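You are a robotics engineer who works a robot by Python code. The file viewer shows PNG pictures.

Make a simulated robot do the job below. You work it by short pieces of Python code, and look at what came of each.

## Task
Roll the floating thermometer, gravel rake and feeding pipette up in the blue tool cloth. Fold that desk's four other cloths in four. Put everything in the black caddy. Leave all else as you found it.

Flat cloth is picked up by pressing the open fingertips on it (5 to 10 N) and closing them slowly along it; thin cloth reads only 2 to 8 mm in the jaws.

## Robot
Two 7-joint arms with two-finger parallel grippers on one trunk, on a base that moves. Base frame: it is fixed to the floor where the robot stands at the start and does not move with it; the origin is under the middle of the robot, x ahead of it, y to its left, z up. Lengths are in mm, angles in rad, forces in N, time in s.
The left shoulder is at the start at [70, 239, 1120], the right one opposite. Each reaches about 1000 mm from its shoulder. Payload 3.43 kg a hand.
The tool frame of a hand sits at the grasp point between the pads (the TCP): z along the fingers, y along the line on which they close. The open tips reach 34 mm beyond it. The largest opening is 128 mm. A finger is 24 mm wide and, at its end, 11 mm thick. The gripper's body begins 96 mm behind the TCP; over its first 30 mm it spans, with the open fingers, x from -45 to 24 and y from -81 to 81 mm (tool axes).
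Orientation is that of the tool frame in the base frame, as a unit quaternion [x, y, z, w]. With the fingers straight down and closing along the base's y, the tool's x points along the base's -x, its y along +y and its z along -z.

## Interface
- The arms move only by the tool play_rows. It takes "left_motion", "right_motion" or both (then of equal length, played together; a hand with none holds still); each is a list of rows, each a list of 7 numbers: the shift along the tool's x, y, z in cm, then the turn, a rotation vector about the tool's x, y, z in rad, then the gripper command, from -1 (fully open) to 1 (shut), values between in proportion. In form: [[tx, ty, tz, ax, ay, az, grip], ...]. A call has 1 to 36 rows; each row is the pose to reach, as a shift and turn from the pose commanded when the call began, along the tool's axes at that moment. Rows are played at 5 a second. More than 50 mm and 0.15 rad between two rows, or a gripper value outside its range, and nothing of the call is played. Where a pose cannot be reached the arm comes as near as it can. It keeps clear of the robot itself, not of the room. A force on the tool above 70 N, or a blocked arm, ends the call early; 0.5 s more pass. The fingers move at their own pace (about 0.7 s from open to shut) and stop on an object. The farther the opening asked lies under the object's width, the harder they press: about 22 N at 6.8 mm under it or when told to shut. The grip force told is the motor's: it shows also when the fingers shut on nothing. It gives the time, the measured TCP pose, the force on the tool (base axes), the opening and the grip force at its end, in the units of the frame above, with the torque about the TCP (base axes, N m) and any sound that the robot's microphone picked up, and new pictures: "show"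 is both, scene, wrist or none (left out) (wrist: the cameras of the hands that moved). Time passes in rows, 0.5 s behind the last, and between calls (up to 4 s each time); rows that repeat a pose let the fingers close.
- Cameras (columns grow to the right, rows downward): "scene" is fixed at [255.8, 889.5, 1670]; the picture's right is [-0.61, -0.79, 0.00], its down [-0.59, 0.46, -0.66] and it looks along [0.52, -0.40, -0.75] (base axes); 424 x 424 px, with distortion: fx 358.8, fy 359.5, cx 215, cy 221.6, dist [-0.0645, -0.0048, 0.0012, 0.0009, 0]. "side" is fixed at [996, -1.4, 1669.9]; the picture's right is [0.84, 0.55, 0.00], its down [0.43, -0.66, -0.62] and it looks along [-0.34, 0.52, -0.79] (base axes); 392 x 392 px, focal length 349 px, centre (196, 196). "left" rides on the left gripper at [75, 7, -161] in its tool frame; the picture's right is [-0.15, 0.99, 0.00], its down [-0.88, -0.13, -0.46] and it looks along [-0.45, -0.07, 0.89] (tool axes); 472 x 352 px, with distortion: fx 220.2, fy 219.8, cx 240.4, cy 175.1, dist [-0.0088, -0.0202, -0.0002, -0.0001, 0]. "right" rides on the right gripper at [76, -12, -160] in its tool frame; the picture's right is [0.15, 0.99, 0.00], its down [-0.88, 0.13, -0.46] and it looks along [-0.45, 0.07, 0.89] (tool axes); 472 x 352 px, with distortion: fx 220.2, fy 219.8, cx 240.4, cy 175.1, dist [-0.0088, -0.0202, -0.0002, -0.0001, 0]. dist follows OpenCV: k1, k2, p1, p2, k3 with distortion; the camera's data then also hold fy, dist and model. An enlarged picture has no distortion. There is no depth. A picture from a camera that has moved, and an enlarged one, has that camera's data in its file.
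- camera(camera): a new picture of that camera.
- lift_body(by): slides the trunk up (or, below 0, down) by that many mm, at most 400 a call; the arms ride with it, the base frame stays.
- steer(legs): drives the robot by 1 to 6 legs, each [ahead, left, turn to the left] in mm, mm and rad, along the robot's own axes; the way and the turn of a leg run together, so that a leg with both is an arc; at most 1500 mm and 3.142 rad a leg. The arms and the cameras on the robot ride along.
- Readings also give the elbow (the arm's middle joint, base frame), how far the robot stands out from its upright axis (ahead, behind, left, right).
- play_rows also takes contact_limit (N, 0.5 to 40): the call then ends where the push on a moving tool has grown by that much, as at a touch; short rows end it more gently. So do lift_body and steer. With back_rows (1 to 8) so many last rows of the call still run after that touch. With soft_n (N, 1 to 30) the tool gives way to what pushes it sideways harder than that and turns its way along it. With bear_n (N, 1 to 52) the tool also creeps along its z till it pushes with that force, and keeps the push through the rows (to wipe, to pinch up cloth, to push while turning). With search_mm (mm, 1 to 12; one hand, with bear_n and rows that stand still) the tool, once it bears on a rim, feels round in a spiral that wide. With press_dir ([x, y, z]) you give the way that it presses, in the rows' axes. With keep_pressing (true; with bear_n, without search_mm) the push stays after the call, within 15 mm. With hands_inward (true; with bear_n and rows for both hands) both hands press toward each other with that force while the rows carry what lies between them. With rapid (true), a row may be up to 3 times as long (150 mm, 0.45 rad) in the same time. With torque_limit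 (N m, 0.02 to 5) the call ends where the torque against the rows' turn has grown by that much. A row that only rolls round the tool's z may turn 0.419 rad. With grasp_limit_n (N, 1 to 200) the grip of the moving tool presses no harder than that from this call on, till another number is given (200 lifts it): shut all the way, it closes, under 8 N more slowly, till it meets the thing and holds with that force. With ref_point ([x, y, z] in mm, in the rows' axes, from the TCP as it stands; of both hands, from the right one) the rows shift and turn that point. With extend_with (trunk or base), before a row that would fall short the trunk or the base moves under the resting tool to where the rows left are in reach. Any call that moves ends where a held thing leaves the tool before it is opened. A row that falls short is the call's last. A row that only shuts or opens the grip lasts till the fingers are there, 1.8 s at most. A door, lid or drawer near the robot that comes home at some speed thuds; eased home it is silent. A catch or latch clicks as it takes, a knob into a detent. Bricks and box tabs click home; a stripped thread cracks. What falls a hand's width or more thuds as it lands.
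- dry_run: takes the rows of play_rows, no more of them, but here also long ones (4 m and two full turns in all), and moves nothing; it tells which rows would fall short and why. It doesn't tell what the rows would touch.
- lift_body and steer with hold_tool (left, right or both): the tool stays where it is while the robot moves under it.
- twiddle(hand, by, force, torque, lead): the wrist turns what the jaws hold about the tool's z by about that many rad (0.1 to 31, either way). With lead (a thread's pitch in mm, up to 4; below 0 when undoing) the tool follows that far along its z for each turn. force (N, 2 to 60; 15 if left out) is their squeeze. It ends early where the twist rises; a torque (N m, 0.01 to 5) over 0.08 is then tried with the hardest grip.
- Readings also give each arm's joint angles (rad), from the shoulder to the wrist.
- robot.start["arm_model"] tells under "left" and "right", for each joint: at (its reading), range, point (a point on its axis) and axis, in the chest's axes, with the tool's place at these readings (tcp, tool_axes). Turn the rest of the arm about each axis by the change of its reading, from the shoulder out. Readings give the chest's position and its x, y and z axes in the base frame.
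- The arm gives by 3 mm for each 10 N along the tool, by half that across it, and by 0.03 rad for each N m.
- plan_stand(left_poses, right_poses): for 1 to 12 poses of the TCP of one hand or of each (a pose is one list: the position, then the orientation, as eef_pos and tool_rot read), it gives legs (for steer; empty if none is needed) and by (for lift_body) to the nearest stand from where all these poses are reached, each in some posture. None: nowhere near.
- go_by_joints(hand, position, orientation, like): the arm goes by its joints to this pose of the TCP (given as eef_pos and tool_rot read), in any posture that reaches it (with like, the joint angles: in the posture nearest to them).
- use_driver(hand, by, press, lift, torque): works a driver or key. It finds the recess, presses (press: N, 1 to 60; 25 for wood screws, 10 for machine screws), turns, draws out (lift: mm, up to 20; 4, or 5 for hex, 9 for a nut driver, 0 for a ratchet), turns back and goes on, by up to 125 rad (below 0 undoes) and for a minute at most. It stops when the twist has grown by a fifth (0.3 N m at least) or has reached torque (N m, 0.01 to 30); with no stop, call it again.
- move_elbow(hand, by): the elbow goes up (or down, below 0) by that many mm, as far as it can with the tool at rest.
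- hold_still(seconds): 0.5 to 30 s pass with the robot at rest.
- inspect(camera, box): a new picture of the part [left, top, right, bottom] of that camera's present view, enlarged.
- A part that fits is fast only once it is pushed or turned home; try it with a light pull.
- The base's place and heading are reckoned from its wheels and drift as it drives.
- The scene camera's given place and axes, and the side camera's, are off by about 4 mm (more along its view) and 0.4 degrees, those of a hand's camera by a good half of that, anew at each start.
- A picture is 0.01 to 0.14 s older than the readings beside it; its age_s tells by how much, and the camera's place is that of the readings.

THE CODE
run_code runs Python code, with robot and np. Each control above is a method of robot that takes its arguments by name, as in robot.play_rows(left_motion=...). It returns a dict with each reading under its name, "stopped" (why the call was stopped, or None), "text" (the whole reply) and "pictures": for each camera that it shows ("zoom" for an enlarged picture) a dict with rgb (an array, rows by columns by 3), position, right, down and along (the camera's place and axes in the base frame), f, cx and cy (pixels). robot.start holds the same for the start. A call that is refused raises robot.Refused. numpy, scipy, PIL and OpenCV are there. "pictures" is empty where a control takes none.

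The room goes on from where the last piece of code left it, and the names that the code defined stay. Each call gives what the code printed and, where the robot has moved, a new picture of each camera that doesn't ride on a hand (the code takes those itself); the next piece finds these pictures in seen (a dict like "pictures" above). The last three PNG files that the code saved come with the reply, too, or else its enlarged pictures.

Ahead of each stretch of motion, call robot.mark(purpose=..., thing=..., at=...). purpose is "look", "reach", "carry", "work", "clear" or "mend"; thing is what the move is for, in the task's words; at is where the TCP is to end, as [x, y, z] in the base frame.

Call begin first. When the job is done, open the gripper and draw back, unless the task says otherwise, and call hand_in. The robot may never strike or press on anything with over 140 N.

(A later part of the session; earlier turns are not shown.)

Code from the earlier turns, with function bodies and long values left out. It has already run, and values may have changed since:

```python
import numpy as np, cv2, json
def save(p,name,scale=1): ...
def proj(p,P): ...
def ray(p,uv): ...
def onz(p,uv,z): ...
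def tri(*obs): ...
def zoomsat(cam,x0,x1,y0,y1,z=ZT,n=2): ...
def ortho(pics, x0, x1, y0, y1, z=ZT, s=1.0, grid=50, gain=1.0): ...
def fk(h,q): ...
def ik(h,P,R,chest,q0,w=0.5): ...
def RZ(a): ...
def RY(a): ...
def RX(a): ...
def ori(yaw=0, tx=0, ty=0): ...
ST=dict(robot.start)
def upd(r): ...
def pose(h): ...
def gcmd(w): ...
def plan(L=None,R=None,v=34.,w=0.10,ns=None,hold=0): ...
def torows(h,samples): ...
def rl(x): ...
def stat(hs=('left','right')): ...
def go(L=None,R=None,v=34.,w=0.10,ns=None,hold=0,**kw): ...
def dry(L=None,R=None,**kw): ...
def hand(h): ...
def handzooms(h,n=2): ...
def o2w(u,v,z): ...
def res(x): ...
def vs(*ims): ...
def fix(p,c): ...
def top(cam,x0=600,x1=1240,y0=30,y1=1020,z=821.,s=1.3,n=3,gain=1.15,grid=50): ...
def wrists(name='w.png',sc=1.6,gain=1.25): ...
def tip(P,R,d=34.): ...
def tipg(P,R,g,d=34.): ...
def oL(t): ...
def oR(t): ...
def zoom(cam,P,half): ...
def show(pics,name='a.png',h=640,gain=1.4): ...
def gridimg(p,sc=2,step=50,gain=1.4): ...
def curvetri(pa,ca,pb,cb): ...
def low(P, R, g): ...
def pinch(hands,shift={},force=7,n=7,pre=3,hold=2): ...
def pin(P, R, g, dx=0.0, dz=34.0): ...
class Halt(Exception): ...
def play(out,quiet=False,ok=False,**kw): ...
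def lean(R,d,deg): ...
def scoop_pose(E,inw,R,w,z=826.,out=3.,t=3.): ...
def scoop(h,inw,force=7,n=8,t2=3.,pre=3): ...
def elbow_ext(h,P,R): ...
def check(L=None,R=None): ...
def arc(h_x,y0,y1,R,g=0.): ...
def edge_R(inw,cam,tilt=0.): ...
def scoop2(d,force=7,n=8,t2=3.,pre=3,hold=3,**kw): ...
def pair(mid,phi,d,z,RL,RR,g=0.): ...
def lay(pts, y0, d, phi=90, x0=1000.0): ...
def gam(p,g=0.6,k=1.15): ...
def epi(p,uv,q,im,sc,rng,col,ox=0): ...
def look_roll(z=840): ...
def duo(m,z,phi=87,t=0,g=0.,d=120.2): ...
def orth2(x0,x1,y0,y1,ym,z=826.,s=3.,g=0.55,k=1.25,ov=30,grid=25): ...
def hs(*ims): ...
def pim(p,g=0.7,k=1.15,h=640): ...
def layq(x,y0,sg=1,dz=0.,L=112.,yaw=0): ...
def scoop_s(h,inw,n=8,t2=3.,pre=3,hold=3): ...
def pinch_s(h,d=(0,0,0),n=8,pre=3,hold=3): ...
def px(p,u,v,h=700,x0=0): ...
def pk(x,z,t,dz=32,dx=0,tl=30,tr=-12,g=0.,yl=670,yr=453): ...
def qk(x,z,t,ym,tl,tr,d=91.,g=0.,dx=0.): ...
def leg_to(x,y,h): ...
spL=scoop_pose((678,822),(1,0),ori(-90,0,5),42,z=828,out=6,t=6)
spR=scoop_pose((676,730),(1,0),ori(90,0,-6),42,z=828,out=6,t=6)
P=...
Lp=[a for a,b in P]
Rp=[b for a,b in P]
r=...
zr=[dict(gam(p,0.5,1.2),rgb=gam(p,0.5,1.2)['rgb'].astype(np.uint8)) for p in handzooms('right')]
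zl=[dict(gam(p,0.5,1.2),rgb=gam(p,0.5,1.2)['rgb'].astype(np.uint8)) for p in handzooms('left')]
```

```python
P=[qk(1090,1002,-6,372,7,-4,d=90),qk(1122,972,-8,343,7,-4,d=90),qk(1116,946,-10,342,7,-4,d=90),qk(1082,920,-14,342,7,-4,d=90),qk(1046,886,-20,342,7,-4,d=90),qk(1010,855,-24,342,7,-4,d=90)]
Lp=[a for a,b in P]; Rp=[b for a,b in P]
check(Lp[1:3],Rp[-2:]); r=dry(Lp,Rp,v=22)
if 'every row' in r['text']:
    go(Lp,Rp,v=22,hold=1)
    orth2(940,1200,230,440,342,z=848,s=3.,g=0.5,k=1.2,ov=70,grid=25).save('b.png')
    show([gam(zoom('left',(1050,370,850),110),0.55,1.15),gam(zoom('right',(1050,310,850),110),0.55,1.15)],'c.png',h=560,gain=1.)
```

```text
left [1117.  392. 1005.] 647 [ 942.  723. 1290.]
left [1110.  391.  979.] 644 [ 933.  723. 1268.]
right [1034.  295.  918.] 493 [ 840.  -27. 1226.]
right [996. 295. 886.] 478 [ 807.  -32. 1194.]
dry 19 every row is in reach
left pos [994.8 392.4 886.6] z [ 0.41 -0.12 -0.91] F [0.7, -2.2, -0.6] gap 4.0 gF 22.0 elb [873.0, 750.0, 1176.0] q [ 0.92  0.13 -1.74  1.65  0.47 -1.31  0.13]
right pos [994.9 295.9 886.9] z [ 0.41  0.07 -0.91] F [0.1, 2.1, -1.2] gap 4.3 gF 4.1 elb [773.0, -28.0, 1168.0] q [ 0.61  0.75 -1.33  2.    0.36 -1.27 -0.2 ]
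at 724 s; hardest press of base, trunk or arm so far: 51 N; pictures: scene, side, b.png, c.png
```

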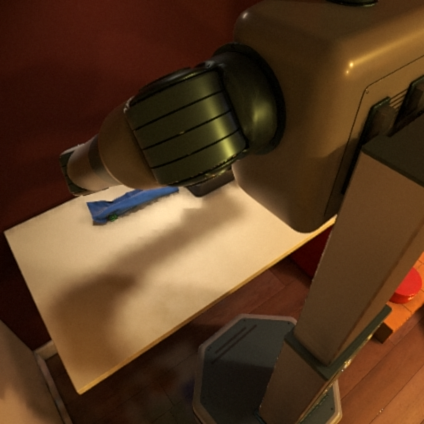

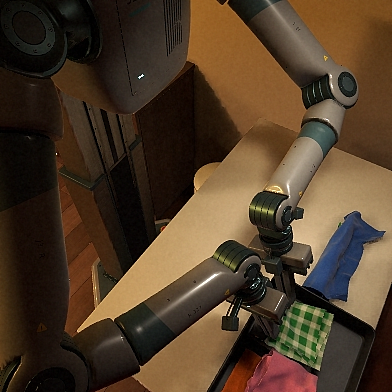

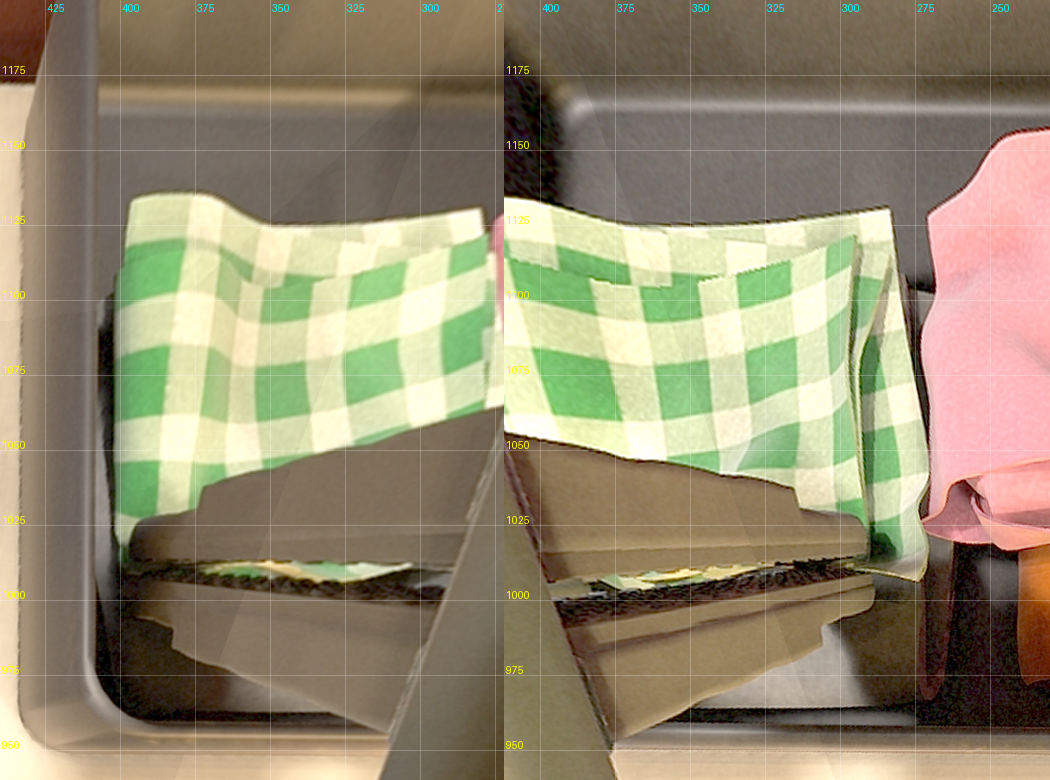

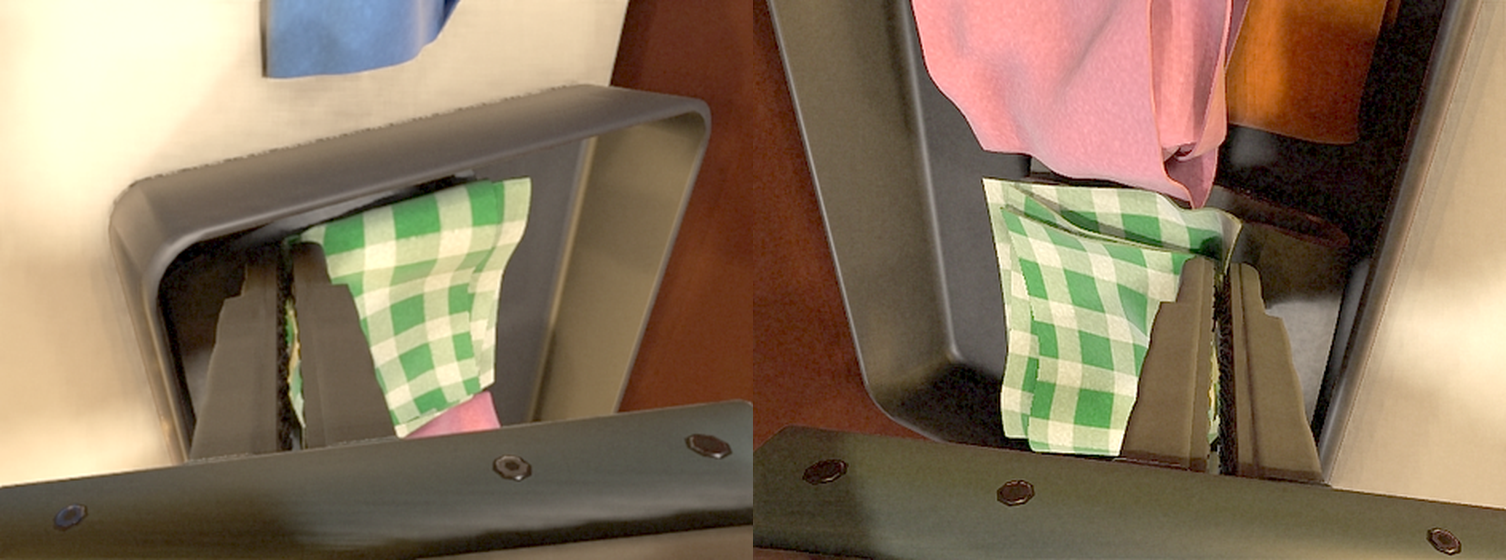

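```python
robot.mark(purpose='clear',thing='green checked cloth, folded',at=[1010,590,985])
P=[qk(1001,853,-20,342,7,-4,d=90),qk(1000,853,-19,342,7,-4,d=90,g=15),qk(989,857,-10,342,7,-4,d=90,g=15),qk(996,925,-6,344,7,-4,d=94,g=20)]
Lp=[a for a,b in P]+[tipg((1020,705,945),ori(-90,0,10),36)]; Rp=[b for a,b in P]+[tipg((1030,470,950),ori(90,0,-6),30)]
r=dry(Lp,Rp,ns=[2,3,2,0,0])
if 'every row' in r['text']:
    go(Lp,Rp,ns=[2,3,2,0,0])
    orth2(960,1200,430,790,600,z=832,s=3.,g=0.55,k=1.2,ov=60,grid=25).save('b.png')
    show([gam(zoom('left',(1050,690,830),60),0.55,1.15),gam(zoom('scene',(1060,660,830),26),0.6,1.15)],'c.png',h=640,gain=1.)
    wrists()
```

```text
dry 20 every row is in reach
left pos [1019.9  710.7  978.9] z [ 0.   -0.17 -0.99] F [-0.1, 0.1, -1.7] gap 35.6 gF 0.0 elb [808.0, 1006.0, 1293.0] q [ 1.1   0.79 -1.52  1.8   1.28 -1.23 -0.61]
right pos [1030.   467.3  982.5] z [-0.   0.1 -1. ] F [0.1, 0.8, -0.3] gap 30.4 gF 0.0 elb [904.0, 128.0, 1200.0] q [ 0.94  0.36 -1.28  1.71  1.02 -1.59 -0.29]
at 729 s; hardest press of base, trunk or arm so far: 51 N; pictures: scene, side, b.png, c.png, w.png
```

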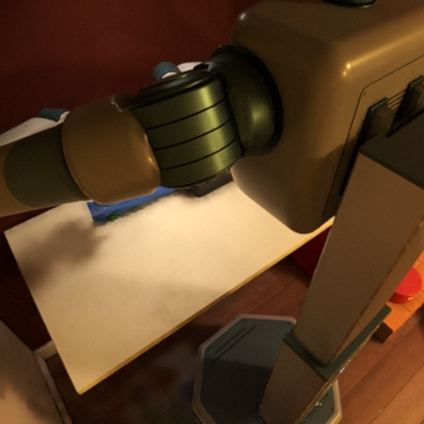

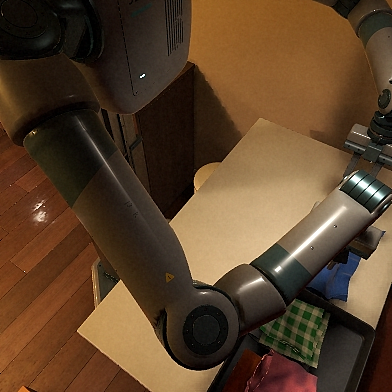

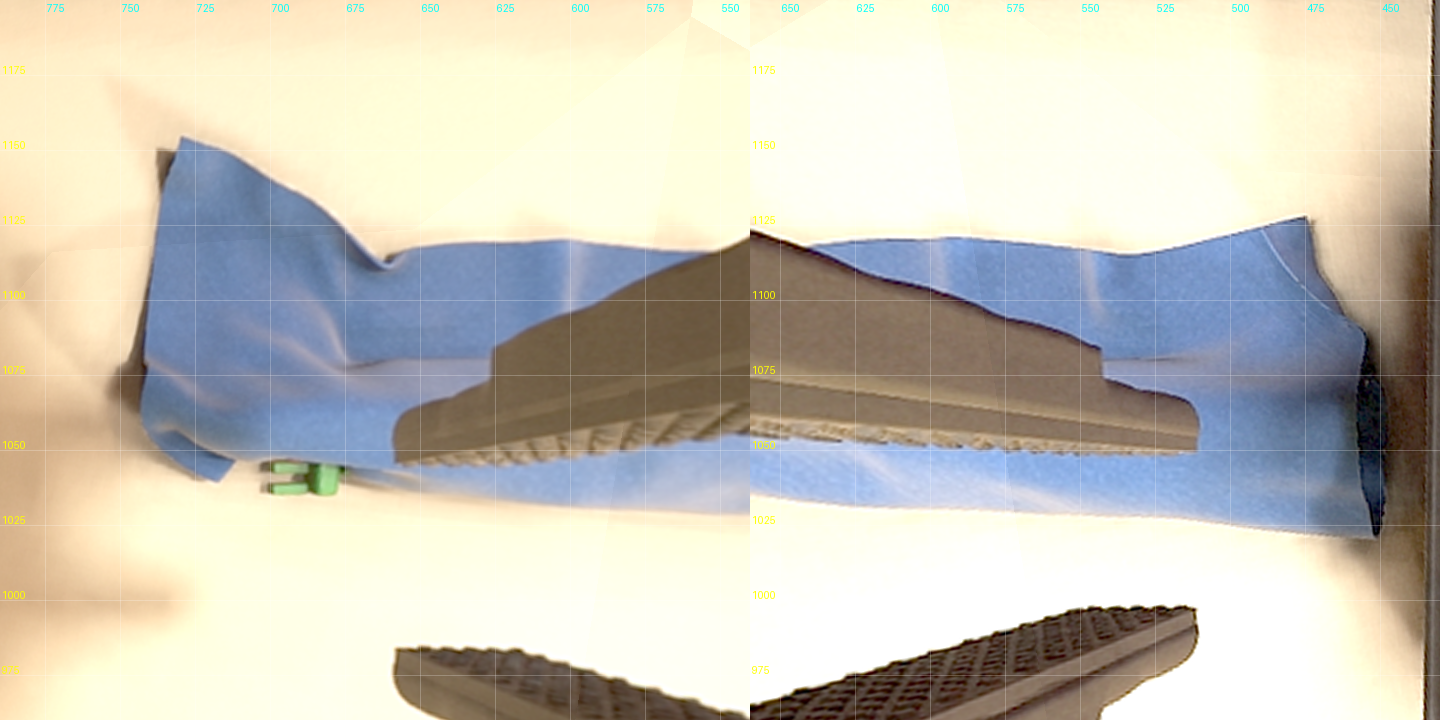

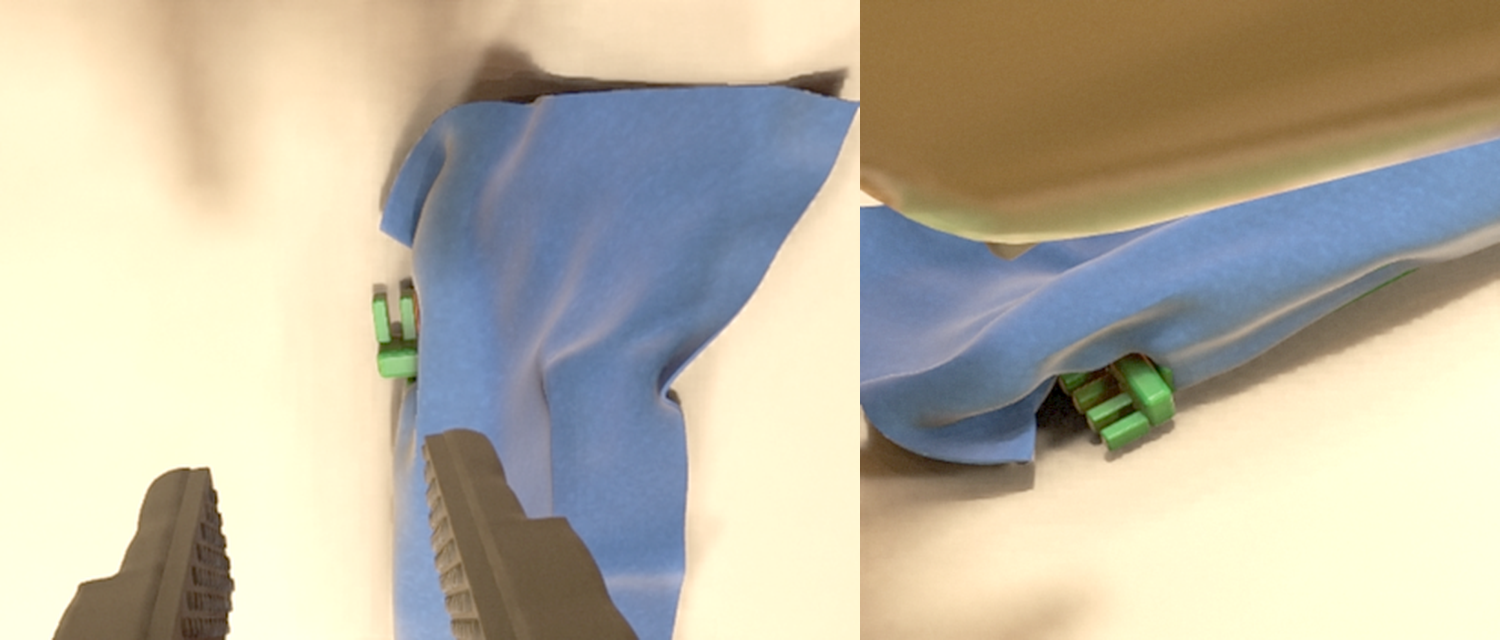

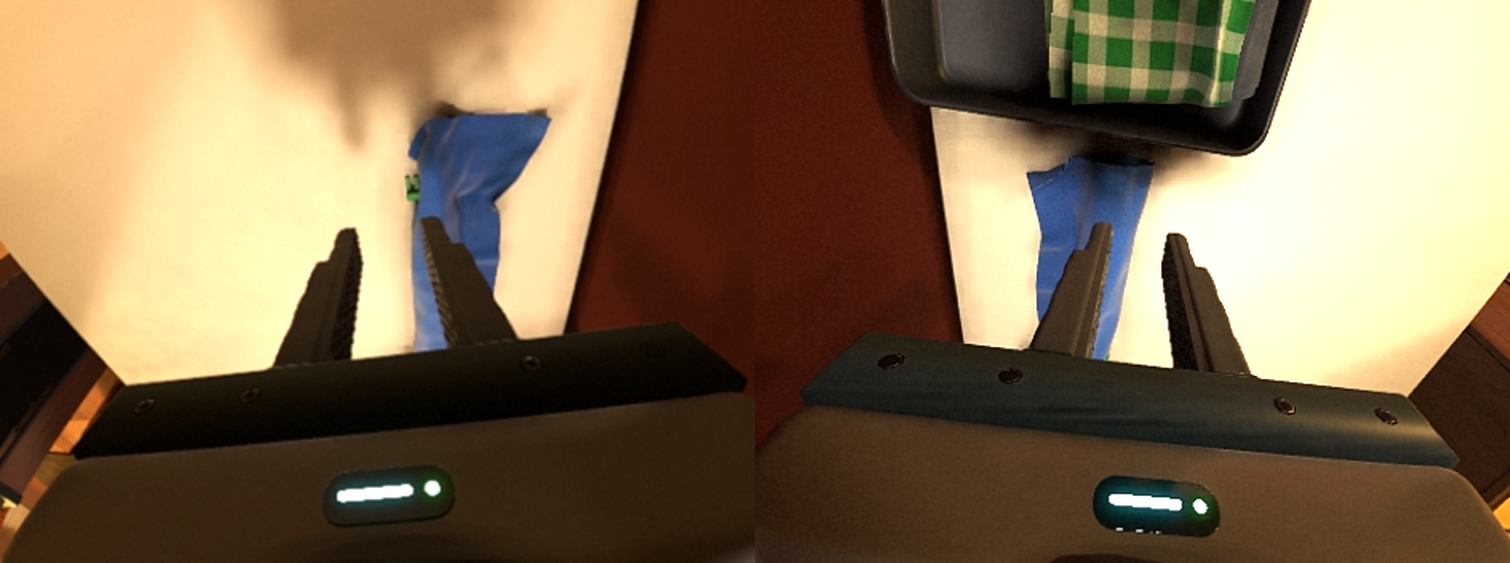

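```python
a=zoom('left',(1048,700,830),30); b=zoom('scene',(1048,695,828),12); c=zoom('scene',(1040,590,826),22); d=zoom('right',(1070,465,832),45)
show([gam(a,0.5,1.15),gam(b,0.5,1.15)],'c.png',h=700,gain=1.)
show([gam(c,0.5,1.15),gam(d,0.4,1.3)],'d.png',h=700,gain=1.)
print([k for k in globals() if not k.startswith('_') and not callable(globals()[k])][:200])
```

```text
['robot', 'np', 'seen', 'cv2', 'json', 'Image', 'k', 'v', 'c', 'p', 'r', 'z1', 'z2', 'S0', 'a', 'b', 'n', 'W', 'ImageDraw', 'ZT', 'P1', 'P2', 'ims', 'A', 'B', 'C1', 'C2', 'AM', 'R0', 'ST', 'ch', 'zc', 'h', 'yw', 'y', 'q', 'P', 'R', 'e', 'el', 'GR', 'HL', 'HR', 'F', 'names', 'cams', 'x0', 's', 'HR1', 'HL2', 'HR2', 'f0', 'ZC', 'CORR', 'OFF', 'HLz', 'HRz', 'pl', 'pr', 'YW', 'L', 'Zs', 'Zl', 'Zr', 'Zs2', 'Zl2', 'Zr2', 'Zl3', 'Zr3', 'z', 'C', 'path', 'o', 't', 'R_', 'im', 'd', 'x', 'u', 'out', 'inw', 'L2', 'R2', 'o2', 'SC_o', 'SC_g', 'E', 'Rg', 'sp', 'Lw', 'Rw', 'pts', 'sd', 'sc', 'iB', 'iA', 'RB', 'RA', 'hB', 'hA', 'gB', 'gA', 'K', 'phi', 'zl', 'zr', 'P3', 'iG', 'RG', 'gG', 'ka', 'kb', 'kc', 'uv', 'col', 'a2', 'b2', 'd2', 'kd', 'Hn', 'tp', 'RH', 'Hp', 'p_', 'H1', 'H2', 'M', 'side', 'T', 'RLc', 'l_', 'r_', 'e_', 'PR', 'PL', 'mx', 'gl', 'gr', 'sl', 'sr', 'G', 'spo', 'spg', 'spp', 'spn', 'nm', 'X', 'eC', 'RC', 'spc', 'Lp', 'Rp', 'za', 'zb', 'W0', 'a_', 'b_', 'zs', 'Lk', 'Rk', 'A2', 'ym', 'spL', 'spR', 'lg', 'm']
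at 729 s; hardest press of base, trunk or arm so far: 51 N; pictures: c.png, d.png
```

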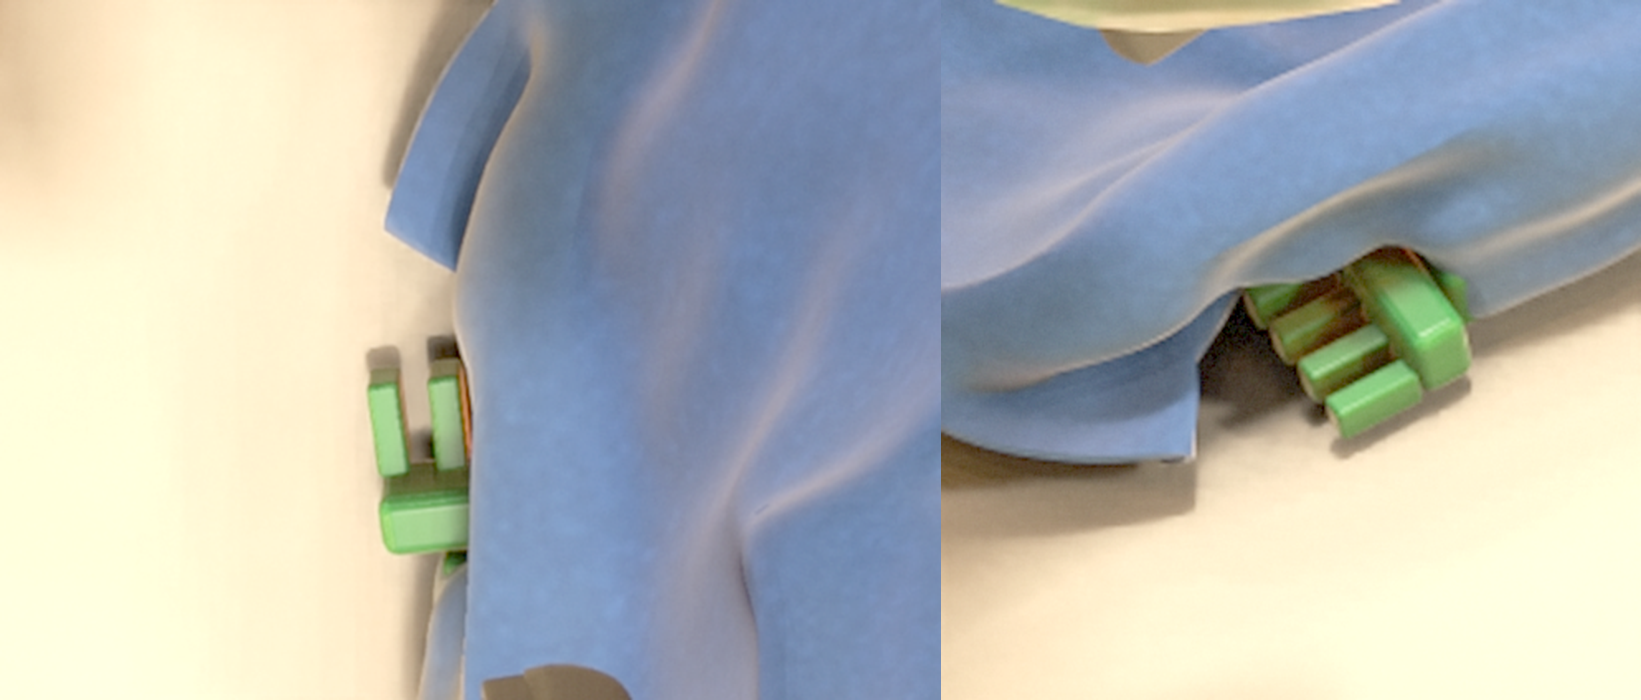

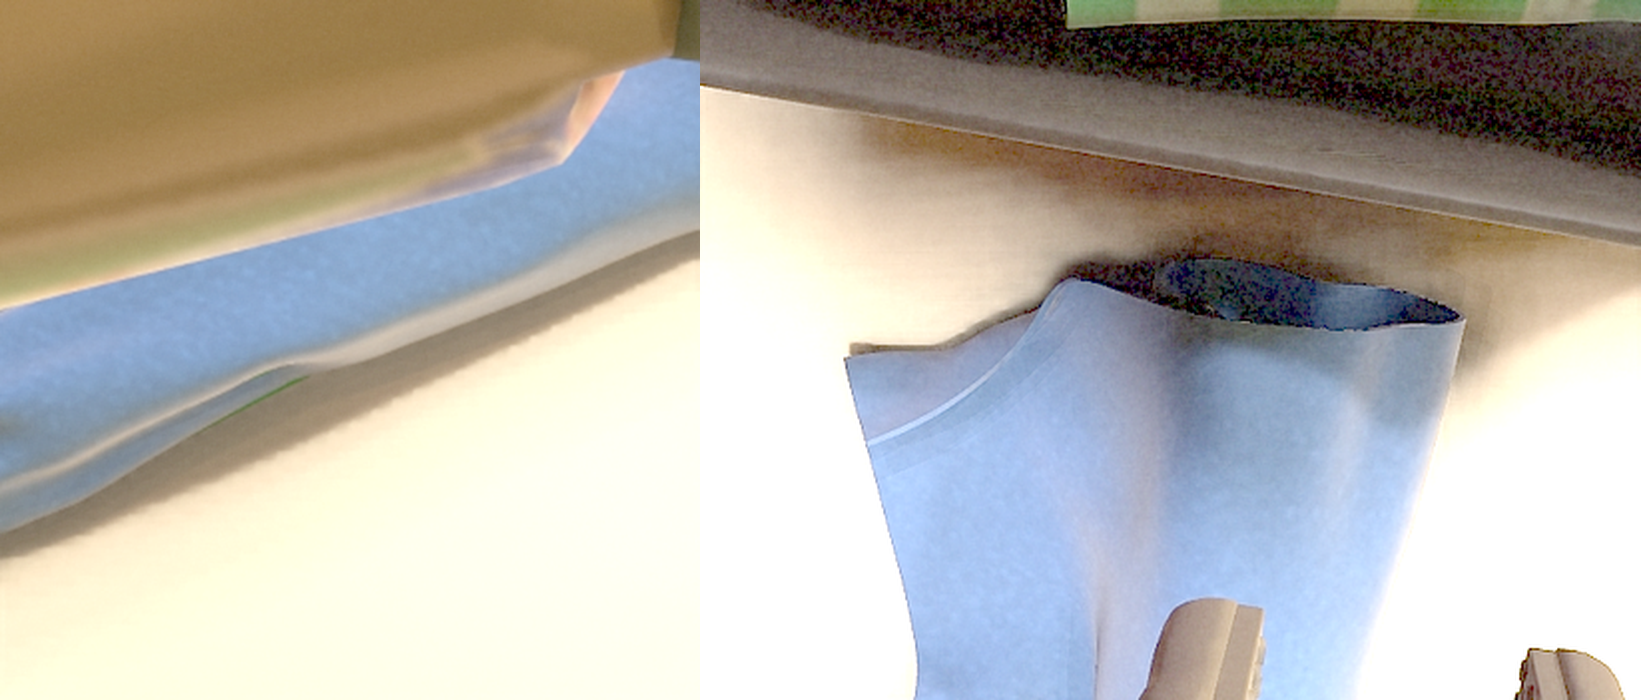

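```python
spL=scoop_pose((1150,714),(-1,0),ori(-90,0,2),40,z=827,out=5,t=2)
spR=scoop_pose((1121,505),(-1,0),ori(90,0,-2),32,z=827,out=6,t=4)
Lp=[(spL[0]+[-14,0,40],spL[1],40)]; Rp=[(spR[0]+[-10,0,40],spR[1],32)]
check([spL],[spR]); r=dry(Lp+[spL],Rp+[spR])
robot.mark(purpose='mend',thing='blue tool cloth, tail',at=list((spL[0]+spR[0])/2))
go(Lp,Rp,quiet=True)
orth2(1040,1200,440,760,600,z=826,s=4.,g=0.55,k=1.2,ov=0,grid=20).save('b.png')
```

```text
left [1136.  715.  861.] 697 [ 881.  876. 1244.]
right [1113.  504.  861.] 714 [ 930.  250. 1216.]
dry 6 every row is in reach
at 731 s; hardest press of base, trunk or arm so far: 51 N; pictures: scene, side, b.png
```

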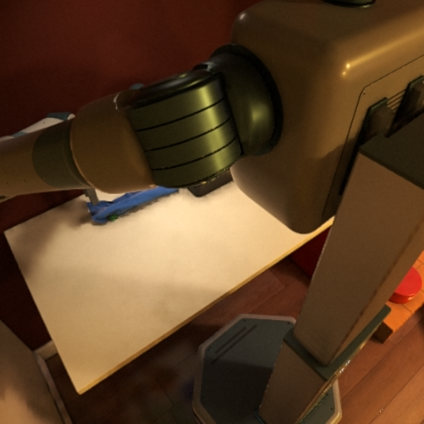

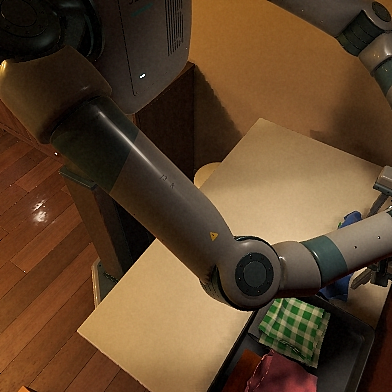

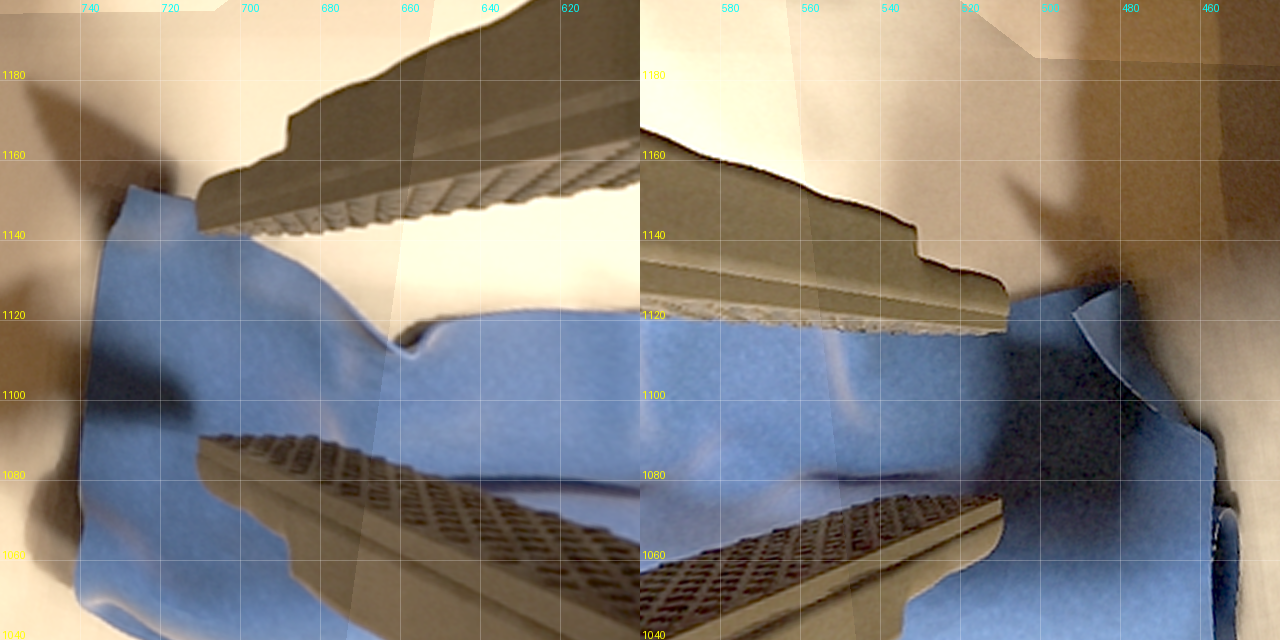

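```python
spL=scoop_pose((1153,713),(-1,0),ori(-90,0,2),40,z=826,out=5,t=2)
spR=scoop_pose((1126,507),(-1,0),ori(90,0,-2),32,z=826,out=5,t=4)
go([(spL[0]+[0,0,16],spL[1],40),spL],[(spR[0]+[0,0,16],spR[1],32),spR],ns=[2,2],quiet=True)
scoop2({'left':(-1,0),'right':(-1,0)},force=6,t2=2)
show([gam(zoom('left',(1120,713,830),70),0.55,1.15),gam(zoom('right',(1100,507,830),70),0.55,1.15)],'c.png',h=560,gain=1.)
```

```text
left pos [1124.1  714.2  855.3] z [-0.06 -0.03 -1.  ] F [1.0, -1.2, 5.7] gap 4.0 gF 3.3 elb [874.0, 880.0, 1237.0] q [ 1.04  0.44 -1.56  1.07  1.3  -1.19 -0.95]
right pos [1105.4  506.2  855.5] z [-0.1   0.04 -0.99] F [3.3, 0.9, 6.2] gap 1.9 gF 4.6 elb [907.0, 255.0, 1185.0] q [ 0.92  0.06 -1.31  0.94  1.02 -1.38 -0.67]
at 735 s; hardest press of base, trunk or arm so far: 51 N; pictures: scene, side, c.png
```

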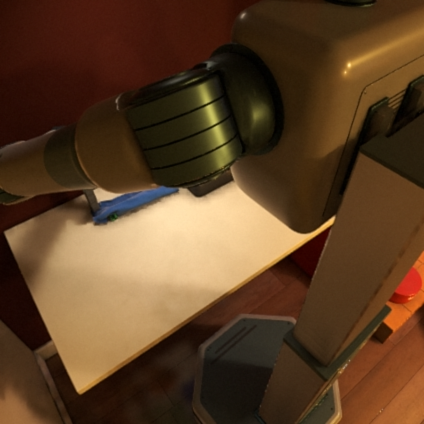

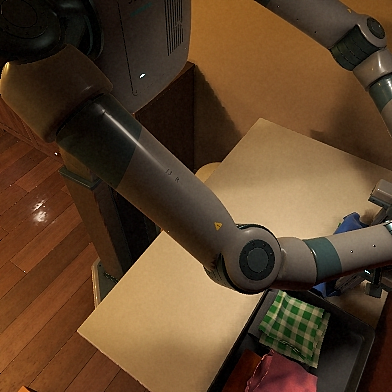

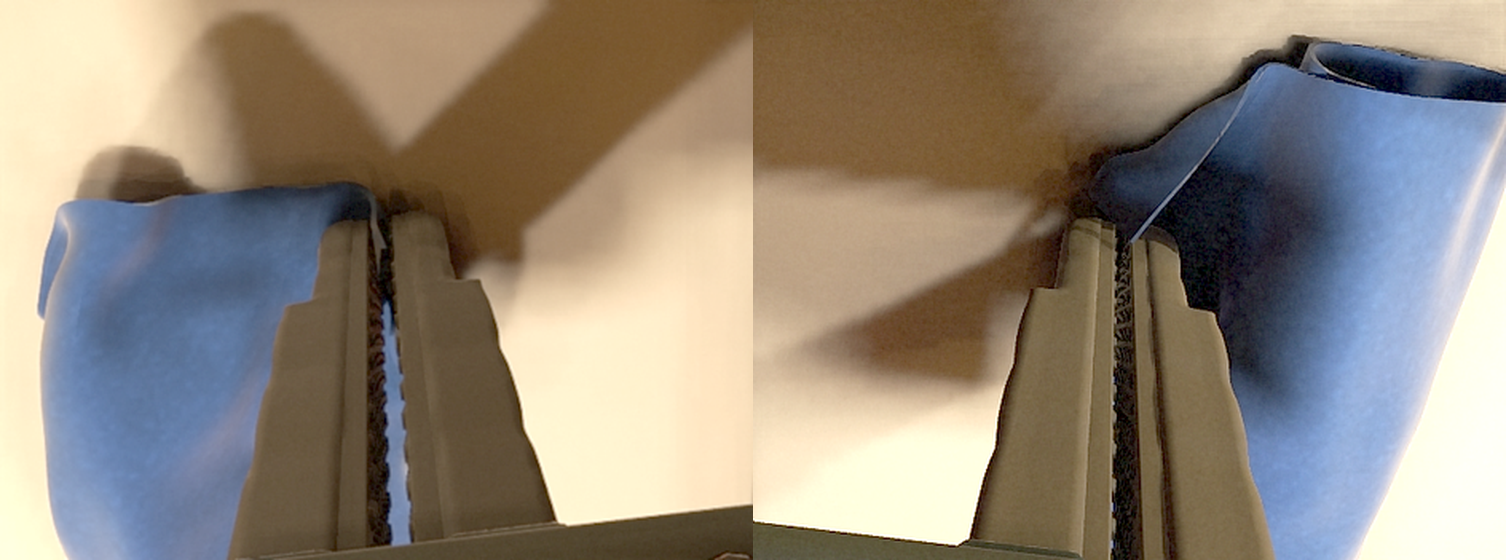

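```python
def bk(xl,xr,z,t,yl=712,yr=507,g=0.,tl=2,tr=-2,dz=0): return tipg((xl,yl,z),ori(-90,t,tl),g),tipg((xr,yr,z+dz),ori(90,t,tr),g)
robot.mark(purpose='mend',thing='blue tool cloth, open the wrap',at=[900,610,875])
P=[bk(1112,1094,852,0),bk(1092,1078,884,-4,dz=-4)]
go([a for a,b in P],[b for a,b in P],v=18,hold=1)
show([gam(zoom('left',(1085,700,850),90),0.55,1.15),gam(zoom('right',(1070,510,850),90),0.55,1.15)],'c.png',h=560,gain=1.)
```

```text
left pos [1088.5  713.6  914.4] z [ 0.06 -0.04 -1.  ] F [0.1, -0.4, -1.8] gap 1.9 gF 22.3 elb [845.0, 949.0, 1264.0] q [ 1.08  0.62 -1.56  1.51  1.14 -1.2  -0.67]
right pos [1074.   505.8  911.6] z [ 0.07  0.04 -1.  ] F [0.5, 0.7, -1.6] gap 1.9 gF 4.9 elb [904.0, 194.0, 1183.0] q [ 0.91  0.2  -1.34  1.4   0.87 -1.47 -0.38]
at 737 s; hardest press of base, trunk or arm so far: 51 N; pictures: scene, side, c.png
```

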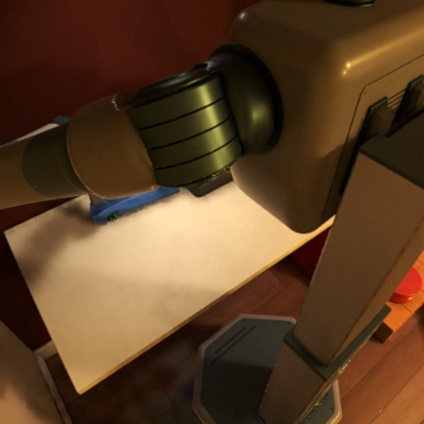

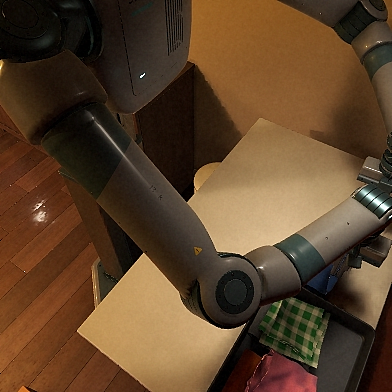

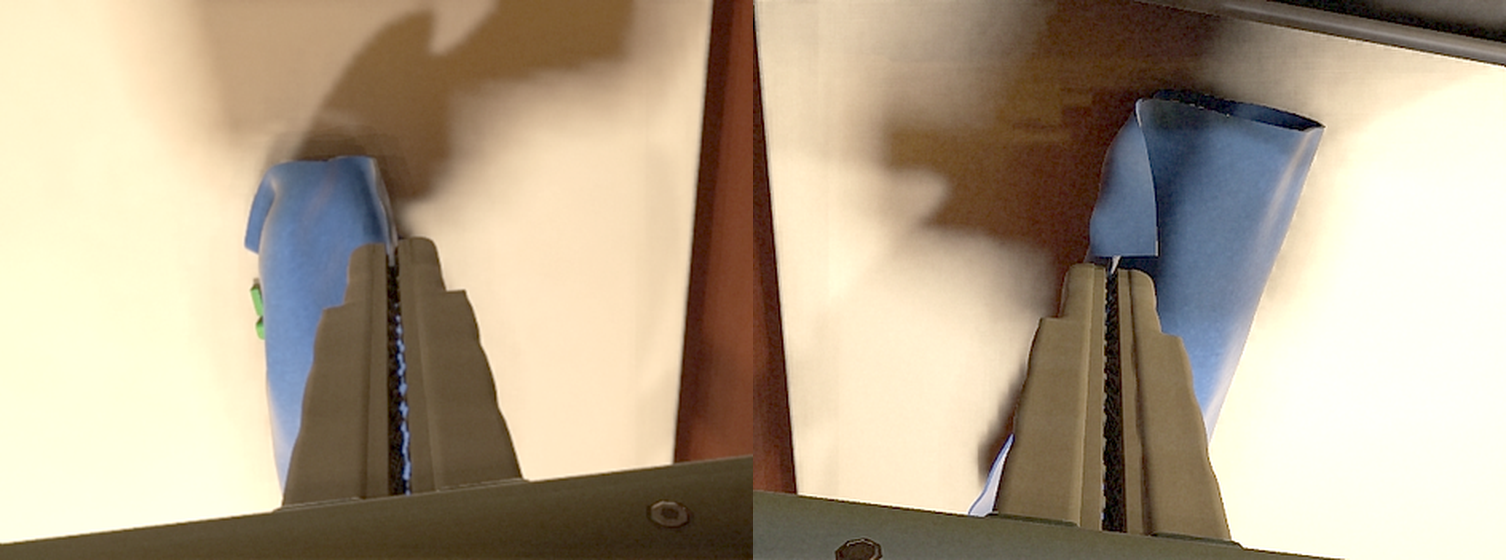

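```python
P=[bk(1052,1038,916,-10,dz=-6),bk(1004,990,912,-16,dz=-6),bk(968,954,886,-22,dz=-4),bk(950,936,866,-24,dz=-2)]
go([a for a,b in P],[b for a,b in P],v=20,hold=1)
orth2(900,1140,430,770,600,z=832,s=3.,g=0.5,k=1.2,ov=70,grid=25).save('b.png')
show([gam(zoom('left',(1040,680,835),80),0.5,1.2),gam(zoom('right',(1040,520,835),80),0.5,1.2)],'c.png',h=560,gain=1.)
show([gam(zoom('side',(1040,600,835),56),0.55,1.2),gam(zoom('scene',(1040,620,835),46),0.55,1.2)],'d.png',h=720,gain=1.)
```

```text
left pos [936.  712.  896.6] z [ 0.41 -0.03 -0.91] F [-0.2, 0.1, -0.1] gap 1.9 gF 22.2 elb [736.0, 1022.0, 1224.0] q [ 0.8   0.86 -1.64  2.11  0.35 -1.2  -0.09]
right pos [922.6 505.6 894.7] z [ 0.41  0.03 -0.91] F [0.5, 0.4, -1.5] gap 1.9 gF 5.0 elb [841.0, 159.0, 1120.0] q [ 0.72  0.28 -1.59  1.92  0.29 -1.63  0.1 ]
at 747 s; hardest press of base, trunk or arm so far: 51 N; pictures: scene, side, b.png, c.png, d.png
```

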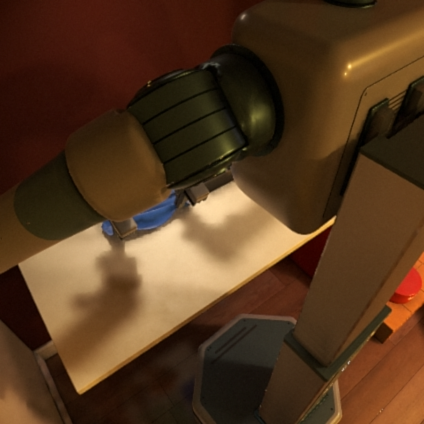

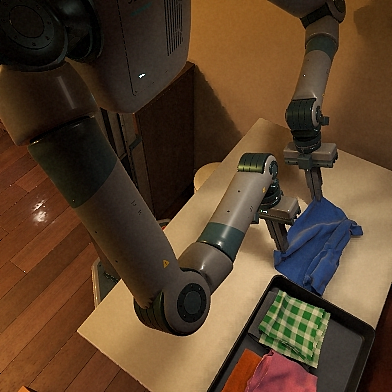

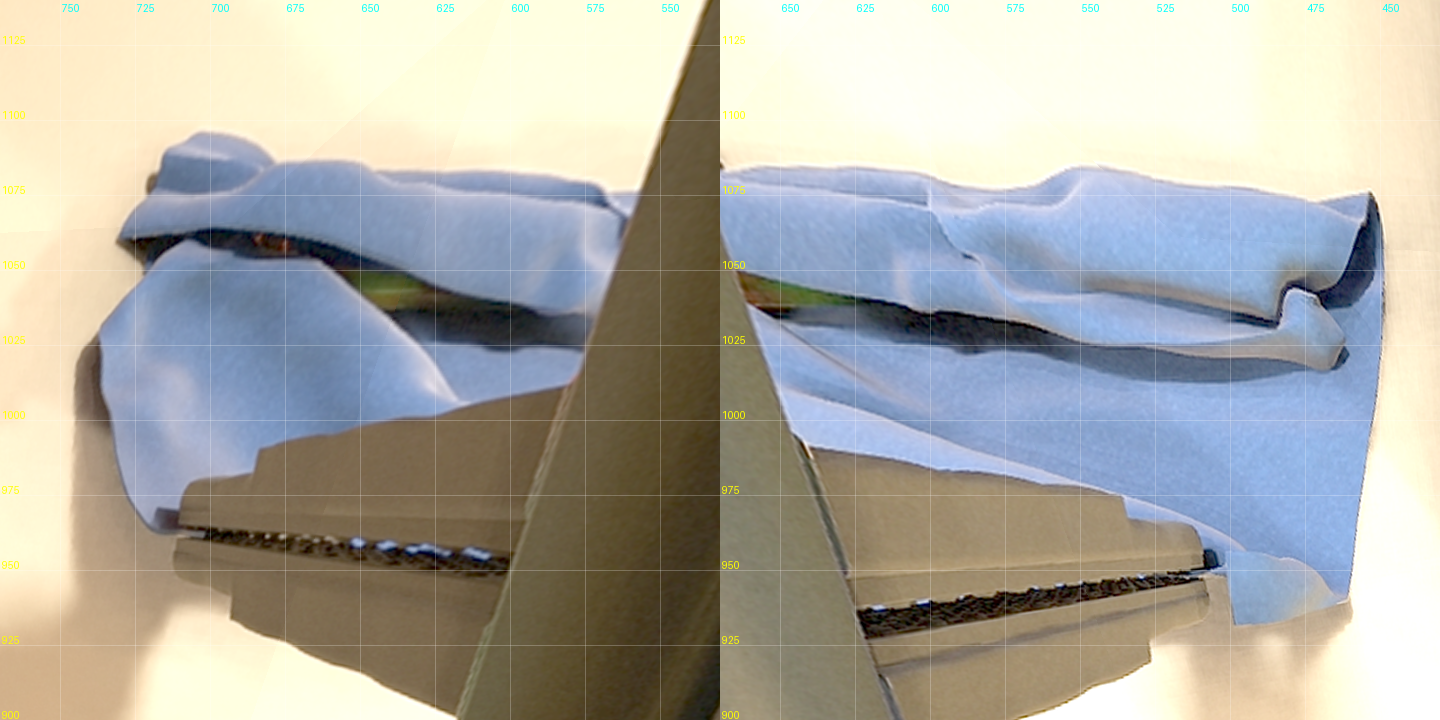

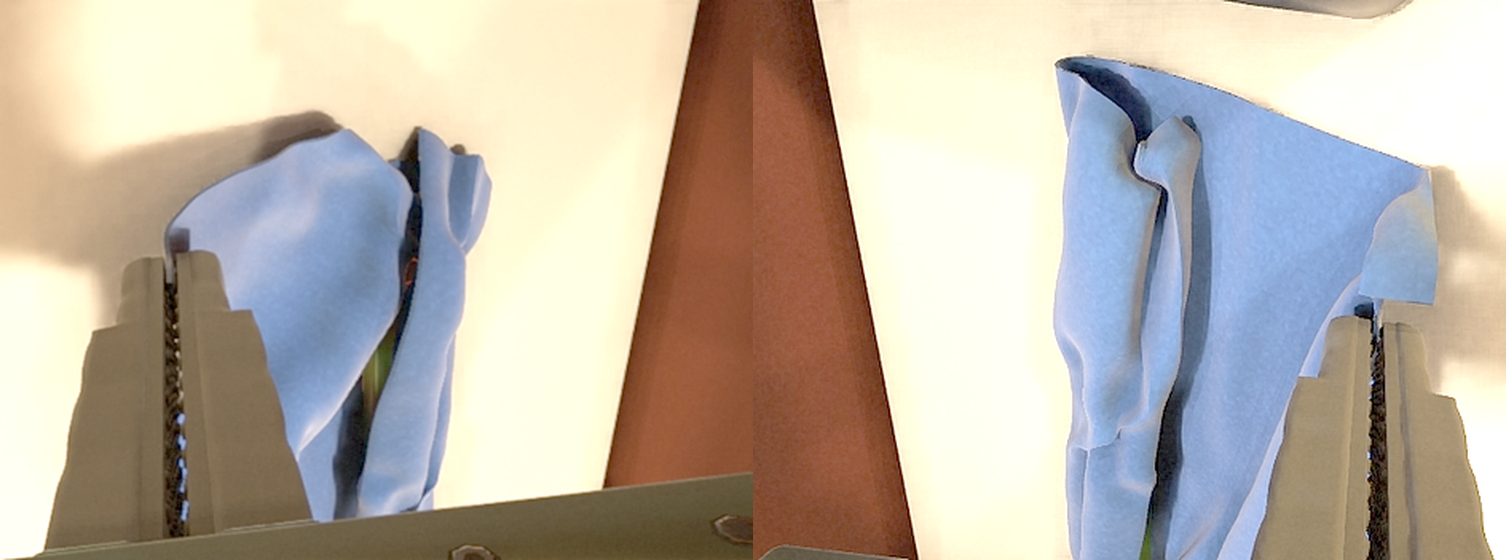

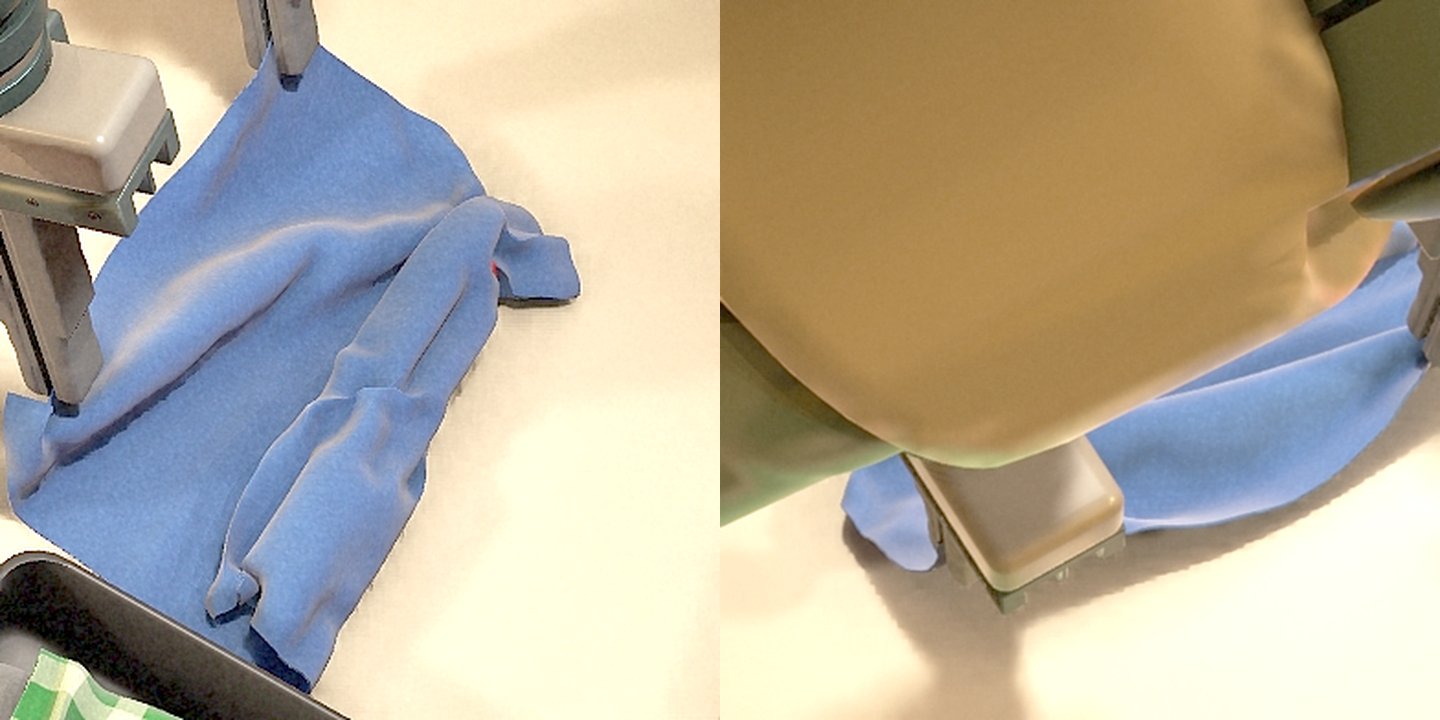

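```python
a=zoom('side',(1065,680,835),22); b=zoom('side',(1055,570,835),22); c=zoom('side',(1050,490,835),22)
show([gam(a,0.5,1.2),gam(b,0.5,1.2)],'c.png',h=760,gain=1.)
show([gam(zoom('left',(1060,690,832),36),0.42,1.25),gam(zoom('right',(1050,600,835),36),0.45,1.2)],'d.png',h=600,gain=1.)
show([gam(zoom('right',(1045,490,835),44),0.45,1.2),gam(zoom('left',(1045,630,832),30),0.42,1.25)],'e.png',h=600,gain=1.)
```

```text
at 747 s; hardest press of base, trunk or arm so far: 51 N; pictures: c.png, d.png, e.png
```

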